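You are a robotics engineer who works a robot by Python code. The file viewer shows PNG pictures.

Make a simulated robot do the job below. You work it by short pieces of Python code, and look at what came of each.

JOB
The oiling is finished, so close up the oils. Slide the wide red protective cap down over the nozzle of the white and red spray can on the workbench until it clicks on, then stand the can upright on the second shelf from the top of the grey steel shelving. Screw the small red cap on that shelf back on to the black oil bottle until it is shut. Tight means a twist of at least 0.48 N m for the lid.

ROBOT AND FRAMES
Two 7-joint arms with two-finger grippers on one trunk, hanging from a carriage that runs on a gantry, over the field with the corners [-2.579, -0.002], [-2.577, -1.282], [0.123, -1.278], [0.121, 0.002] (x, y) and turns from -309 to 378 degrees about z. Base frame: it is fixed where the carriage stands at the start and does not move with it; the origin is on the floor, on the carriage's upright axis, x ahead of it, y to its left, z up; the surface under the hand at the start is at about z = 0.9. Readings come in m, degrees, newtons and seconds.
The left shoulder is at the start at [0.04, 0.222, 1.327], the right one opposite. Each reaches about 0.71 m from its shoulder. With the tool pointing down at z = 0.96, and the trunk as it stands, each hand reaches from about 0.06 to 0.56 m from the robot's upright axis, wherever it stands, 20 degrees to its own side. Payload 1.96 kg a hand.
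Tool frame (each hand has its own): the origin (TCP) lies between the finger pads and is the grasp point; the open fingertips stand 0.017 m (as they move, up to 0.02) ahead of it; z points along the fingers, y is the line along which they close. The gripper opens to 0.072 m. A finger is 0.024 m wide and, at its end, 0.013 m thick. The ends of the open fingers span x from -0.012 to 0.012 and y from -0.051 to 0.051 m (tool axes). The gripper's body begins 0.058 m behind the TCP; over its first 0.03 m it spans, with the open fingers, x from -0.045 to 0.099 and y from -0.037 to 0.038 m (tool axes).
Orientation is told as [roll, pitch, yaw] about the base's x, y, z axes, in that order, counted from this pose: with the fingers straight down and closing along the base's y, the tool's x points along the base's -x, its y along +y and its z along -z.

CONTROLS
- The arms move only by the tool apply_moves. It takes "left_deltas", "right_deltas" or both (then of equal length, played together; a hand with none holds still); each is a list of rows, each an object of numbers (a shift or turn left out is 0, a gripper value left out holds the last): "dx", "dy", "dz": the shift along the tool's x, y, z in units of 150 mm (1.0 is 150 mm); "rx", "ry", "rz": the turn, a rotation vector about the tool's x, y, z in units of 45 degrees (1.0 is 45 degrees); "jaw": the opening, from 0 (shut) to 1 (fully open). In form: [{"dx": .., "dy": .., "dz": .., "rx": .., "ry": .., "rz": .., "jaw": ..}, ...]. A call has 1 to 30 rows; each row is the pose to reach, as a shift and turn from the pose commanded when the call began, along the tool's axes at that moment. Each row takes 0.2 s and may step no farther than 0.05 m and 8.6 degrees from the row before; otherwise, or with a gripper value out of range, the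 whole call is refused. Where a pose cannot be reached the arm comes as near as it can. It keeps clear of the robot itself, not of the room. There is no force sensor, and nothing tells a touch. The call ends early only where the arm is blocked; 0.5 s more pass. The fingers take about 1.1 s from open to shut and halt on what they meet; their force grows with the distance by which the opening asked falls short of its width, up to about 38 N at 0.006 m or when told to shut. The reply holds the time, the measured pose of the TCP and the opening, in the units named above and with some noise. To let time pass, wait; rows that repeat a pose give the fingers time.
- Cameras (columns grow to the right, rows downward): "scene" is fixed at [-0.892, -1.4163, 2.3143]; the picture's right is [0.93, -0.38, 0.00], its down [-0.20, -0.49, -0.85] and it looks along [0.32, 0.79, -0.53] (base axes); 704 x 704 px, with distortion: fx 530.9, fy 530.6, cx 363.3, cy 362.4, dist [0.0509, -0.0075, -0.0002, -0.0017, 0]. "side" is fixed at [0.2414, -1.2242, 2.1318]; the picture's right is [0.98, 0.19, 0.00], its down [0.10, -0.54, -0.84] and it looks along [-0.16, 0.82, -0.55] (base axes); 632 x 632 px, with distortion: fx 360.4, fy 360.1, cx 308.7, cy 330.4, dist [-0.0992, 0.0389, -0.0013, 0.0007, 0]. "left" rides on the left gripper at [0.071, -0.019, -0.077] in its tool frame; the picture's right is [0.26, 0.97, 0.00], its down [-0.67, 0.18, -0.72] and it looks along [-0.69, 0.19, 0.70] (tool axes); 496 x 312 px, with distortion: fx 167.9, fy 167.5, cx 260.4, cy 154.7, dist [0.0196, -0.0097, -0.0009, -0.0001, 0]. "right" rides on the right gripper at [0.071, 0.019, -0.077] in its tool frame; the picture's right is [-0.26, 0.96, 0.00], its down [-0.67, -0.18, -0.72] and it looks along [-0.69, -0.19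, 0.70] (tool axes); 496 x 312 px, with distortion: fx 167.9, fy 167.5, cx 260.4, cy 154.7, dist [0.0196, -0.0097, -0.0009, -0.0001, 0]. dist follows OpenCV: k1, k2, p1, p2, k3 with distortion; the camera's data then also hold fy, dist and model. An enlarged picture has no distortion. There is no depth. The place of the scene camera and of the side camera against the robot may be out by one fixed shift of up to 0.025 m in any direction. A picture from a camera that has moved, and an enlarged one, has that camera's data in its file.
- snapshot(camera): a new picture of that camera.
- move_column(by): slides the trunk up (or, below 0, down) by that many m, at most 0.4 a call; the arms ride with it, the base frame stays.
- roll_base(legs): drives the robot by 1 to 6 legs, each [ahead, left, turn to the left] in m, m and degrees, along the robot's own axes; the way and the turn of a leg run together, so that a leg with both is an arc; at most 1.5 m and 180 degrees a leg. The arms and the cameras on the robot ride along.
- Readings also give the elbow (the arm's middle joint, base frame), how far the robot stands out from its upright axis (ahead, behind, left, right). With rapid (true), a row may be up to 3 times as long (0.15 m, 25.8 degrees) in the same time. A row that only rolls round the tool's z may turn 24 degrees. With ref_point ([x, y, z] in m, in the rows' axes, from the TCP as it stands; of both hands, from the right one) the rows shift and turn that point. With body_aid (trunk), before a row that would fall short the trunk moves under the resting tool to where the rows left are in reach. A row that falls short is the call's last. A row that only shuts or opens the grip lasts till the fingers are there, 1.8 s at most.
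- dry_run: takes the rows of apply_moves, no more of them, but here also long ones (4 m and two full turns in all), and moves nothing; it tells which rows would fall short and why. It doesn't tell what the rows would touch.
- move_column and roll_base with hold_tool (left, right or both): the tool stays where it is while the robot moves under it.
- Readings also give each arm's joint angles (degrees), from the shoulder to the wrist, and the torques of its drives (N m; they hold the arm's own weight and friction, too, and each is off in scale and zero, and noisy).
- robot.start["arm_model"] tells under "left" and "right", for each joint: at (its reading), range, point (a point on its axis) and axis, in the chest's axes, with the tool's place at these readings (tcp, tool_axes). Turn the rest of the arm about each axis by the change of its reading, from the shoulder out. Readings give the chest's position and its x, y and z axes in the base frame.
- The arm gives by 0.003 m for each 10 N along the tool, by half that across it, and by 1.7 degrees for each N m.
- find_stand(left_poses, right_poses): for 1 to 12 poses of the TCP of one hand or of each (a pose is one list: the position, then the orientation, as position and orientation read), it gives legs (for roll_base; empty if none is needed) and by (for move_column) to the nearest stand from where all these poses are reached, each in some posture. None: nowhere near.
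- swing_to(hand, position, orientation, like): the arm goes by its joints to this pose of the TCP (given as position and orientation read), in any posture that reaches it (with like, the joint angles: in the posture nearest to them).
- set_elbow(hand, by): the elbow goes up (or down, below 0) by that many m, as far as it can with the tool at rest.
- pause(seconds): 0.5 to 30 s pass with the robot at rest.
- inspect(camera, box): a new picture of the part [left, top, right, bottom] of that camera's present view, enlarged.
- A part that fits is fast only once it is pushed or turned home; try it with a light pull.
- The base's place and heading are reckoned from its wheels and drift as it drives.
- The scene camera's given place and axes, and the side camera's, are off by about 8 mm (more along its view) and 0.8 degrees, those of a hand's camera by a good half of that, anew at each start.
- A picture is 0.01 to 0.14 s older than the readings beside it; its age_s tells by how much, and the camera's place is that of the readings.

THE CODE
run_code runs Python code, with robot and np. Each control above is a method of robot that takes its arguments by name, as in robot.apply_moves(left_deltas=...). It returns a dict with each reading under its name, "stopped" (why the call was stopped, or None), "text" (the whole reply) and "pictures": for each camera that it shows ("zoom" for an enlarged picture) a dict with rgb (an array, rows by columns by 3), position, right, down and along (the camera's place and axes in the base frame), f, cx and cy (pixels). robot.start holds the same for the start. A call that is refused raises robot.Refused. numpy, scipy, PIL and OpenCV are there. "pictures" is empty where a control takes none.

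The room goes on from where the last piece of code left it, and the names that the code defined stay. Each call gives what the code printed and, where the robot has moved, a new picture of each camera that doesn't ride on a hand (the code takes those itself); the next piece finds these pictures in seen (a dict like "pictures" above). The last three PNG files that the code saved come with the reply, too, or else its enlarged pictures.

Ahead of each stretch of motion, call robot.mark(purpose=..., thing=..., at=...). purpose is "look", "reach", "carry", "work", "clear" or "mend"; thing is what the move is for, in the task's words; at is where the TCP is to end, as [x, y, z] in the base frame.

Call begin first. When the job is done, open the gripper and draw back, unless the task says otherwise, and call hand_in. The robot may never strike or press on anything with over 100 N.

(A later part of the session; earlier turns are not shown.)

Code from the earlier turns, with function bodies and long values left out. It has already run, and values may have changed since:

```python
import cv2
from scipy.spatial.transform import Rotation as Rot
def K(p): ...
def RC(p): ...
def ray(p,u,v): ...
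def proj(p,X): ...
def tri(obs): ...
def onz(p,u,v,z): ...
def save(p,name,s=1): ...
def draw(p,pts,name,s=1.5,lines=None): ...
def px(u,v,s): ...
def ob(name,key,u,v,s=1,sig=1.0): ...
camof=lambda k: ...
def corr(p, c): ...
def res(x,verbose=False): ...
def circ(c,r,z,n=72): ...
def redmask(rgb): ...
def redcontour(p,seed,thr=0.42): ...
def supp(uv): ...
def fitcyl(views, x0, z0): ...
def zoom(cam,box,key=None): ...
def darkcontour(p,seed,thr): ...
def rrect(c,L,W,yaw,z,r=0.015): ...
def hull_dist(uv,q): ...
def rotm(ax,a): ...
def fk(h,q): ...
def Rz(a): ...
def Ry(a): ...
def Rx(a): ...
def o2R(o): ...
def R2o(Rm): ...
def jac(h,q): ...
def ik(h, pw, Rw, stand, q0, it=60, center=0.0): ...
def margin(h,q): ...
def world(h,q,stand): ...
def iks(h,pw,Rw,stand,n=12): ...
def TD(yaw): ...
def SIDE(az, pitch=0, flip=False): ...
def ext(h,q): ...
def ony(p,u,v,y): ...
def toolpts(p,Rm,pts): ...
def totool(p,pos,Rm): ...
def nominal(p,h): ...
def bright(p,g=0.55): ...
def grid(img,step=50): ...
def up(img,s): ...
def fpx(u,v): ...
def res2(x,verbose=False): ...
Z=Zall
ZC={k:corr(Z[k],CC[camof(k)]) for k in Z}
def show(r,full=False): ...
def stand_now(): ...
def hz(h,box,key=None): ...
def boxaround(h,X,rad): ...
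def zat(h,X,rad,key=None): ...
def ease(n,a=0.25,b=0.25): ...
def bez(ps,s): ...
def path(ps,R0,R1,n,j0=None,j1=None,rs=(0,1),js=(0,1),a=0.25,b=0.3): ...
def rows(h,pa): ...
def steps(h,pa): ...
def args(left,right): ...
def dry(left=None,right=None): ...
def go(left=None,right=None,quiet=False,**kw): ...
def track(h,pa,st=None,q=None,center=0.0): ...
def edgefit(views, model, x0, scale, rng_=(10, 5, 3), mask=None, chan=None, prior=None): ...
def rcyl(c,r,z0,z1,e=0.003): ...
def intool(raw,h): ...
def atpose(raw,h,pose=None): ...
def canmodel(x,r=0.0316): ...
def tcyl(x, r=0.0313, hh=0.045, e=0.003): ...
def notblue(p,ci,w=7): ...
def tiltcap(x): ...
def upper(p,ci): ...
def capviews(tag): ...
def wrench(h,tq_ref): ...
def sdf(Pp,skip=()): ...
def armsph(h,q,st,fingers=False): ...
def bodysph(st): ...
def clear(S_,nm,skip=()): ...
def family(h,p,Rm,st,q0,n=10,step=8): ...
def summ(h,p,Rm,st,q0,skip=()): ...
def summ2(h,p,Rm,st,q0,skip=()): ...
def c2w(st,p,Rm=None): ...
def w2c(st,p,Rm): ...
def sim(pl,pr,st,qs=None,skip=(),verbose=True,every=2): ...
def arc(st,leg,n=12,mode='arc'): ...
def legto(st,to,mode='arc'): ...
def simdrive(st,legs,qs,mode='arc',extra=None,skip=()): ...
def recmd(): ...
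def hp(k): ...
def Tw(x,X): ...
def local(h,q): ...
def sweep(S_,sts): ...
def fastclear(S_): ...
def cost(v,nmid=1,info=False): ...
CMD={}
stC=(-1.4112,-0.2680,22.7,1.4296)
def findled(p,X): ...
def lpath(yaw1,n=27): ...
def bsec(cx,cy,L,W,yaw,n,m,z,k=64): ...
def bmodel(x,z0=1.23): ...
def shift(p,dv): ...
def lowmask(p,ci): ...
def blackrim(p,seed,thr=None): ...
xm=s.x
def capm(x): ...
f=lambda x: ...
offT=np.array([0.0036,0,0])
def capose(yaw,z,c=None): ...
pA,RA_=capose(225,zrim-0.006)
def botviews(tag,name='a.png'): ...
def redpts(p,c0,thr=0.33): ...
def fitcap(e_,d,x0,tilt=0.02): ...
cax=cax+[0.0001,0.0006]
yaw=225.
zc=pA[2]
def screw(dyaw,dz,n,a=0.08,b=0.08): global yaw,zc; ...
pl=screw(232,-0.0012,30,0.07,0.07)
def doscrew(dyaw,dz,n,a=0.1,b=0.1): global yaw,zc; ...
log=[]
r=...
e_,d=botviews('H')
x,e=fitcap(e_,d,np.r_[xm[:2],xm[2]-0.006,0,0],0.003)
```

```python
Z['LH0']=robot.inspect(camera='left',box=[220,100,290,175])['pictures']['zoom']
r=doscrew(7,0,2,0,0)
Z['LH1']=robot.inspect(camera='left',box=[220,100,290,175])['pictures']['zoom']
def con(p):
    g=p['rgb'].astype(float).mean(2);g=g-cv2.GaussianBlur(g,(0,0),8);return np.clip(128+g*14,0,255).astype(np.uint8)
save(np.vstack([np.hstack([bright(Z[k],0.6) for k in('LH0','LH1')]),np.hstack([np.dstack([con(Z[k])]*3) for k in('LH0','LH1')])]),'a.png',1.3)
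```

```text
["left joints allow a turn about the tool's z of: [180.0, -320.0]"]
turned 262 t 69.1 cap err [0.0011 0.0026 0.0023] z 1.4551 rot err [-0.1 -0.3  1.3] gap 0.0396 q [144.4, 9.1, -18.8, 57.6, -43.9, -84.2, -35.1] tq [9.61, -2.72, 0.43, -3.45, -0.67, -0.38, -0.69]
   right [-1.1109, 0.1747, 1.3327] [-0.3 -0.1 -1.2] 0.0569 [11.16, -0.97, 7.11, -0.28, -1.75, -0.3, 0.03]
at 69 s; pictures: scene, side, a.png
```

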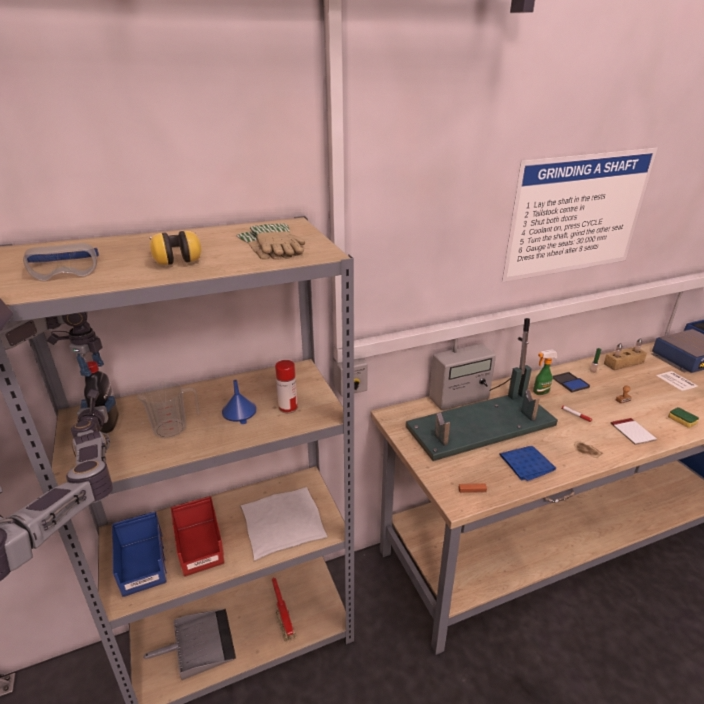

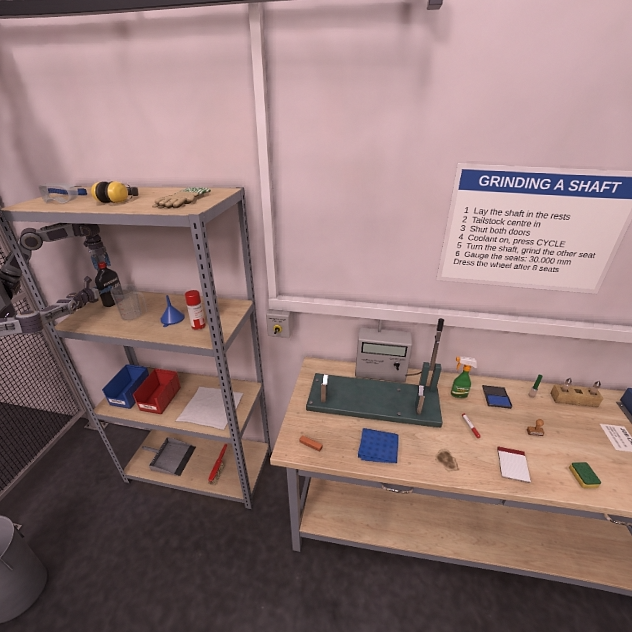

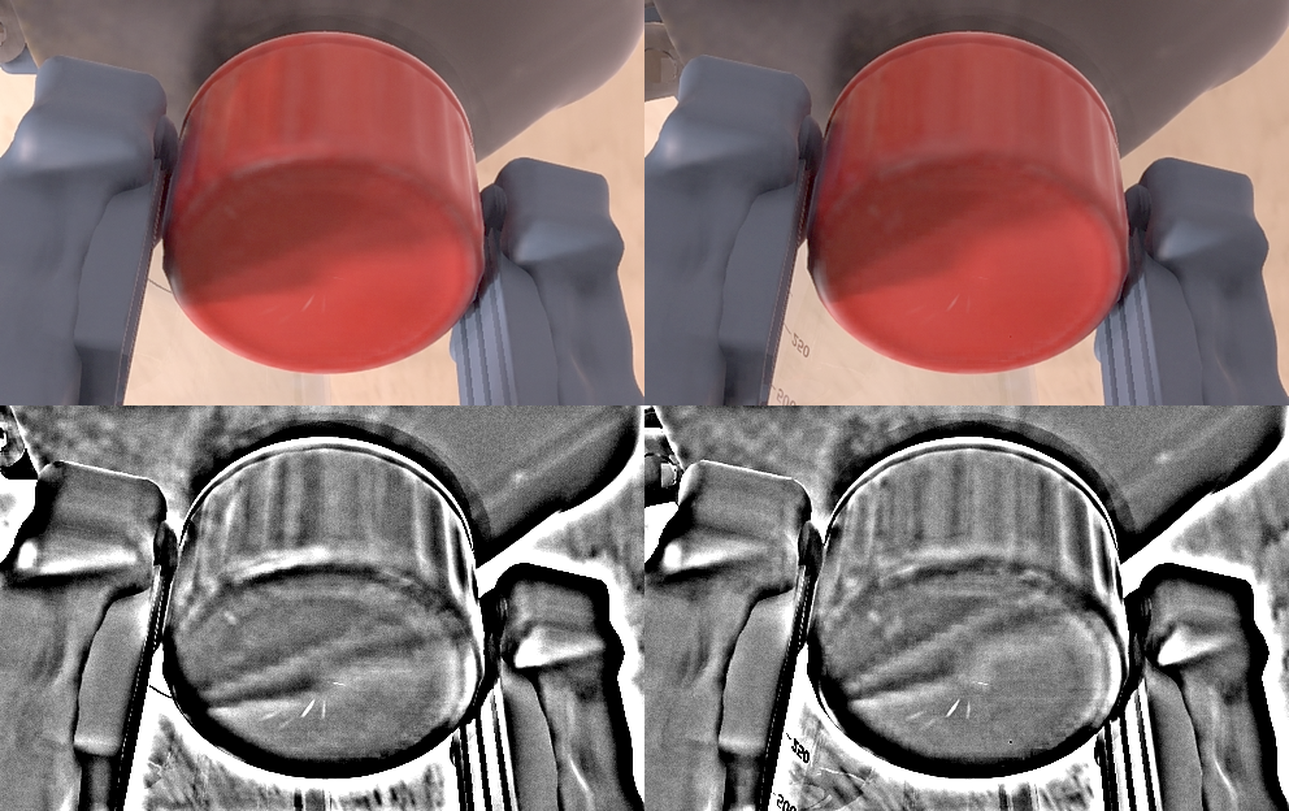

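```python
l0,RL=CMD['left'];r0,RR=CMD['right']
lend=np.array([-1.225,0.175,1.475]);rend=np.array([-1.085,-0.07,1.345])
pl=[(l0,RL,0.85)]*4+path([l0,l0+[0,0,0.05],[-1.15,0.2,1.495],lend],RL,RL,10)
pr=[(r0,RR,None)]*2+[(r0,RR,1.0)]*4+path([r0,r0-0.08*RR[:,2],[-1.11,0.0,1.345],rend],RR,SIDE(80,5),10,rs=(0.4,1))
qs=sim(pl,pr,stC,skip=('bottle','neck'),every=2);dry(pl,pr)
print([(round(np.linalg.norm(p[:2]-cax),3),round(p[2]-l0[2],3)) for p,_,_ in pl[4:]])
```

```text
0  l [144   9 -19  58 -45 -84 -36]  (0.063, 'cam', 'postBL') r [ 82 -19  79  58  -6  18  90]  (0.042, 'wrist', 'postL') LR 0.045
2  l [144   9 -19  58 -45 -84 -36]  (0.063, 'cam', 'postBL') r [ 82 -19  79  58  -6  18  90]  (0.042, 'wrist', 'postL') LR 0.045
4  l [144   9 -19  57 -44 -85 -36]  (0.063, 'cam', 'postBL') r [ 82 -19  79  58  -6  18  90]  (0.042, 'wrist', 'postL') LR 0.047
6  l [147  11 -17  56 -43 -89 -36]  (0.05, 'wrist', 'top') r [ 83 -17  79  62  -6  20  90]  (0.04, 'wrist', 'postL') LR 0.066
8  l [153   9 -21  63 -47 -88 -35]  (0.039, 'wrist', 'top') r [85 -3 78 85 -8 29 88]  (0.03, 'wrist', 'postL') LR 0.119
10  l [159   4 -32  76 -55 -80 -36]  (0.034, 'wrist', 'top') r [ 87  10  76 103 -11  34  85]  (0.039, 'hand', 'postL') LR 0.148
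12  l [163  -5 -44  90 -60 -73 -42]  (0.038, 'wrist', 'top') r [ 88  23  74 118 -15  36  82]  (0.058, 'hand', 'postL') LR 0.190
14  l [164  -7 -45  92 -61 -72 -44]  (0.04, 'wrist', 'top') r [ 89  34  72 126 -17  33  79]  (0.074, 'finger', 'postL') LR 0.229
15  l [164  -7 -45  92 -61 -72 -44]  (0.04, 'wrist', 'top') r [ 89  36  71 127 -17  33  78]  (0.076, 'finger', 'postL') LR 0.235
worst {'left': (0.034, 'wrist', 'top'), 'right': (0.03, 'wrist', 'postL')}
left 14 steps [0.0245 0.    ]
right 16 steps [0.0324 0.4166]
every row is in reach
[(np.float64(0.003), np.float64(0.005)), (np.float64(0.002), np.float64(0.017)), (np.float64(0.007), np.float64(0.028)), (np.float64(0.018), np.float64(0.035)), (np.float64(0.032), np.float64(0.037)), (np.float64(0.051), np.float64(0.037)), (np.float64(0.072), np.float64(0.034)), (np.float64(0.096), np.float64(0.029)), (np.float64(0.116), np.float64(0.024)), (np.float64(0.123), np.float64(0.022))]
at 69 s; pictures: scene, side
```

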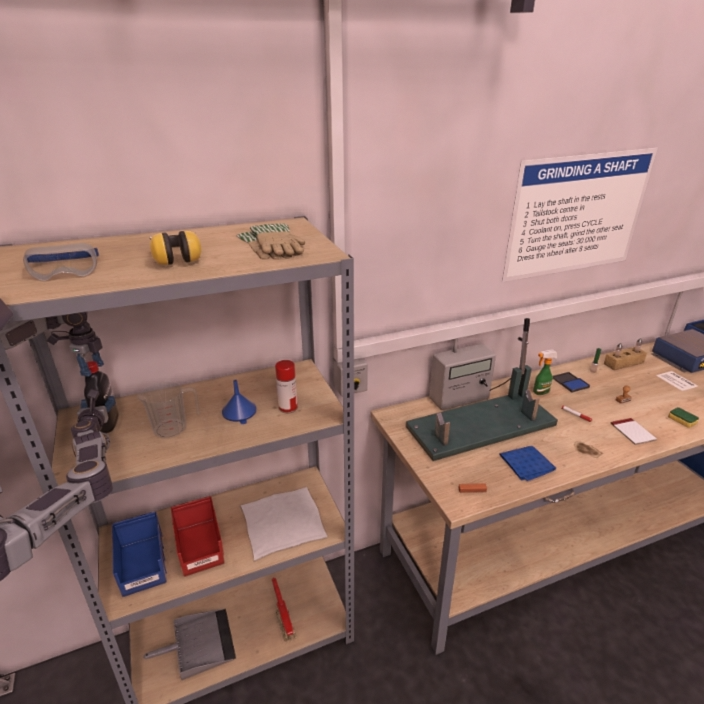

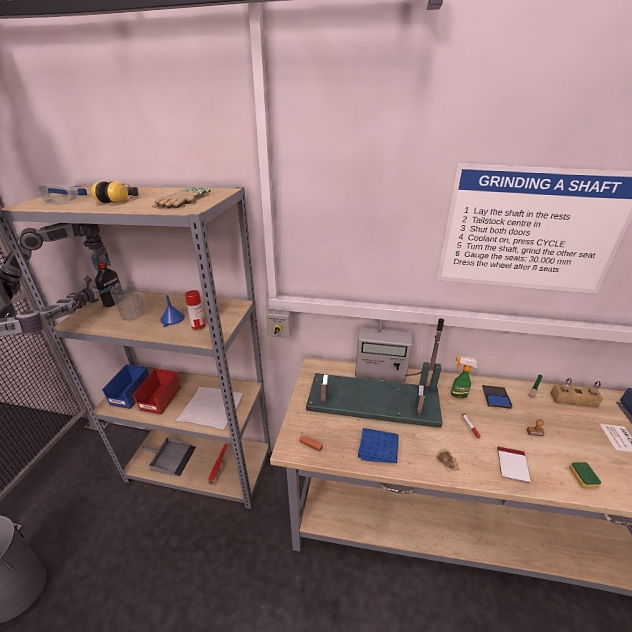

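```python
lend=np.array([-1.23,0.17,1.455]);rend=np.array([-1.06,-0.07,1.345])
pl=[(l0,RL,0.85)]*4+path([l0,l0+[0,0,0.048],[-1.15,0.195,1.493],lend],RL,RL,10)
pr=[(r0,RR,None)]*2+[(r0,RR,1.0)]*4+path([r0,r0-0.06*RR[:,2],[-1.10,0.02,1.345],rend],RR,SIDE(83,5),10,rs=(0.4,1))
sim(pl,pr,stC,skip=('bottle','neck'),verbose=False)
print([(round(np.linalg.norm(p[:2]-cax),3),round(p[2]-l0[2],3)) for p,_,_ in pl[4:]])
robot.mark(purpose='clear',thing='small red cap and black oil bottle',at=lend.tolist())
r=go(pl,pr)
e_,d=botviews('I');x,e=fitcap(e_,d,np.r_[xm[:2],xm[2]-0.006,0,0],0.02);print('cap rel mouth',x[:3]-xm[:3],np.degrees(x[3:]),e)
a=zoom('scene',[60,330,330,480]);b=zoom('side',[85,250,215,345])
save(np.hstack([a['rgb'][:632],b['rgb']]),'b.png')
c=zoom('side',[290,330,560,500]);save(c,'c.png',1.3)
```

```text
worst {'left': (0.039, 'wrist', 'top'), 'right': (0.033, 'wrist', 'postL')}
[(np.float64(0.003), np.float64(0.005)), (np.float64(0.003), np.float64(0.017)), (np.float64(0.008), np.float64(0.027)), (np.float64(0.019), np.float64(0.032)), (np.float64(0.034), np.float64(0.033)), (np.float64(0.053), np.float64(0.03)), (np.float64(0.076), np.float64(0.024)), (np.float64(0.101), np.float64(0.014)), (np.float64(0.121), np.float64(0.006)), (np.float64(0.129), np.float64(0.002))]
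t 73.7 stopped None base [-1.4104, -0.2708, 22.7] chest [-1.4121, -0.2655, 1.4303]
 left: p [-1.2293, 0.1715, 1.4555] o [0.0, -0.4, -37.2] gap 0.0608 q [160.9, -11.4, -50.8, 97.7, -63.9, -65.3, -46.4] elbow [-1.3561, -0.0331, 1.6699] | err [0.0007 0.0015 0.0005] [-0.2 -0.3 -0.2]
    tq [7.01, -2.15, -2.24, -4.32, 0.02, -0.05, 0.06]
 right: p [-1.0615, -0.0714, 1.3451] o [2.7, 84.9, -94.7] gap 0.0721 q [90.3, 38.5, 71.1, 122.3, -14.6, 22.9, 81.4] elbow [-1.029, -0.5013, 1.4212] | err [-0.0015 -0.0014  0.0001] [-0.1 -0.2 -0.4]
    tq [10.48, 0.59, 7.59, 1.53, -1.63, -0.26, 0.04]
["left joints allow a turn about the tool's z of: [130.0, -230.0]", "right joints allow a turn about the tool's z of: [100.0, -270.0]"]
cap rel mouth [-0.0001  0.0003 -0.0057] [3.3894 0.9696] 0.5459067012206447
at 74 s; pictures: scene, side, a.png, b.png, c.png
```

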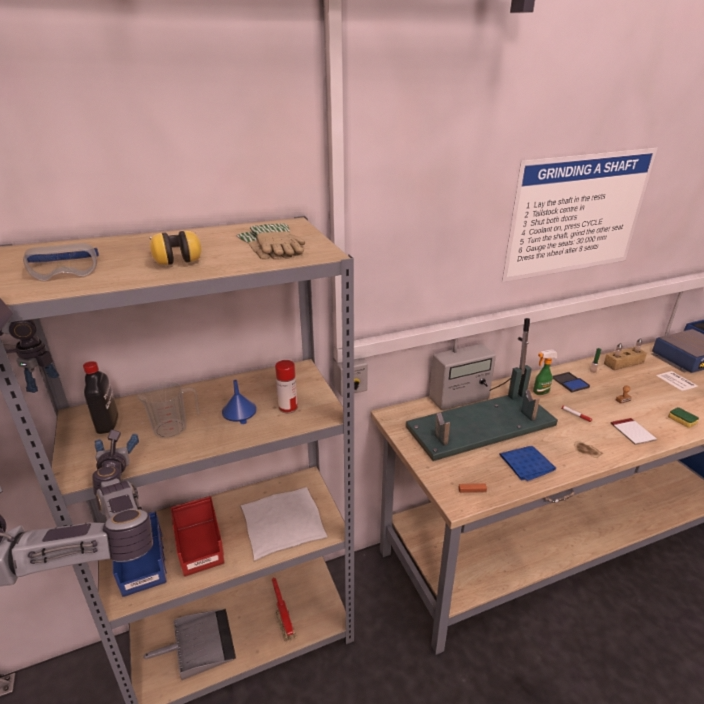

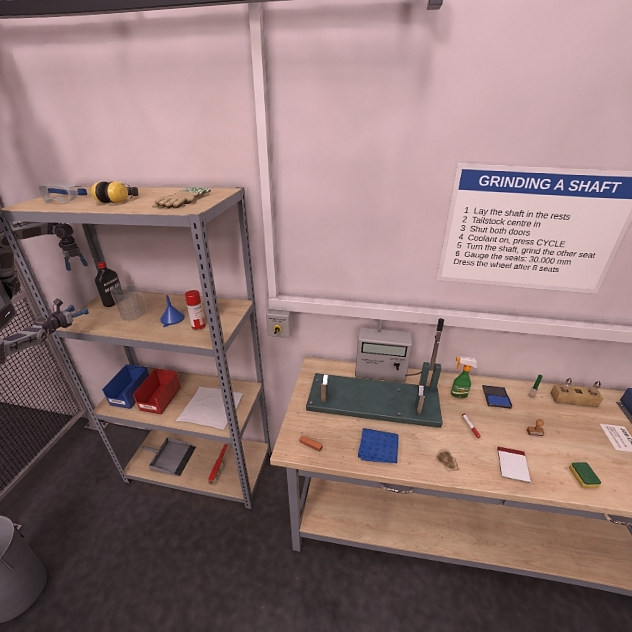

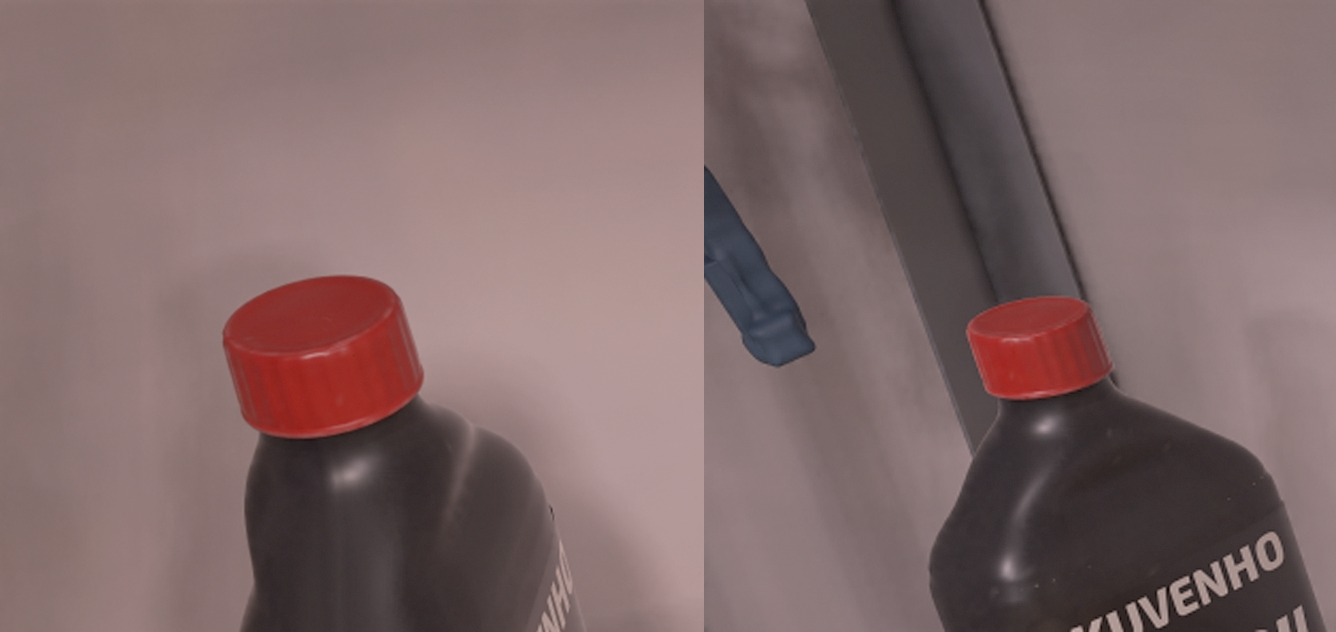

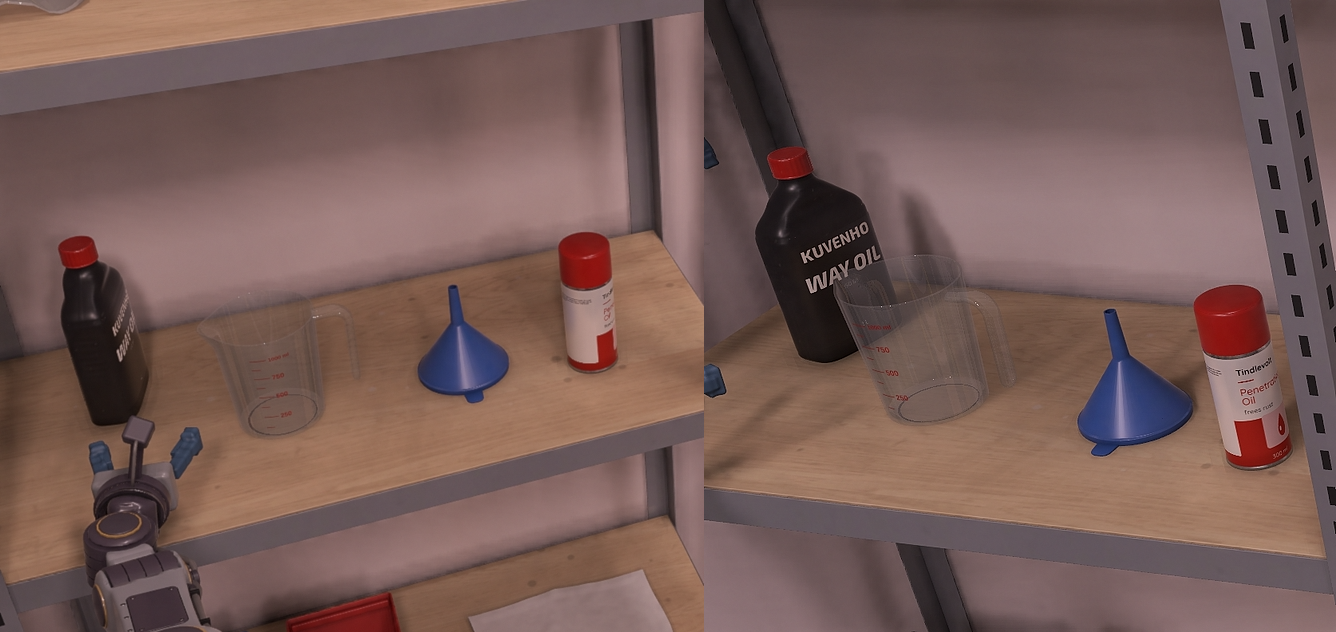

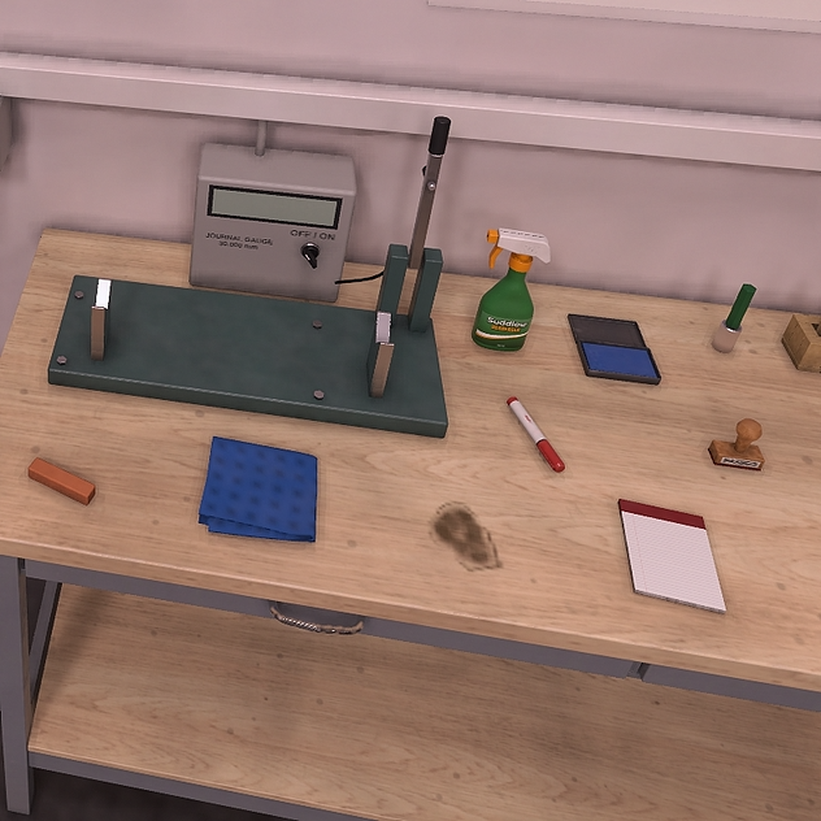

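```python
x,e=fitcap(ZC['scene_bot'],ZC['side_bot'],np.r_[-1.028,-0.0087,1.219,0,0],0.05);print('flat on the shelf',x[:3],np.degrees(x[3:]),e)
def free(vs,x0):
    def m(x): return np.vstack([circ([0,0],x[5],0,48),circ([0,0],x[6],x[7]-0.001,48),circ([0,0],x[6]-0.001,x[7],48)])@Rot.from_rotvec([x[3],x[4],0]).as_matrix().T+x[:3]
    return edgefit(vs,m,x0,0.01,(4,2))[:2]
for n,vs,c in[('flat',[ZC['scene_bot'],ZC['side_bot']],[-1.028,-0.0087,1.219]),('on bottle',[ZC['scene_I'],ZC['side_I']],[*xm[:2],xm[2]-0.0057])]:
    x,e=free(vs,np.r_[c,0,0,0.0192,0.019,0.021]);print(n,x[:3],'tilt',np.degrees(x[3:5]).round(1),x[5:],round(e,2))
```

```text
flat on the shelf [-1.029  -0.0065  1.2179] [3.0242 0.8829] 0.37369911739460804
flat [-1.0289 -0.0069  1.2177] tilt [-0.3 -0.5] [0.0194 0.0189 0.0212] 0.23
on bottle [-1.1063  0.211   1.4216] tilt [0.6 0.3] [0.0195 0.0192 0.0215] 0.48
at 74 s; pictures: none, as the robot has not moved
```

Request:
hand_in()

```text
Handed in.
```

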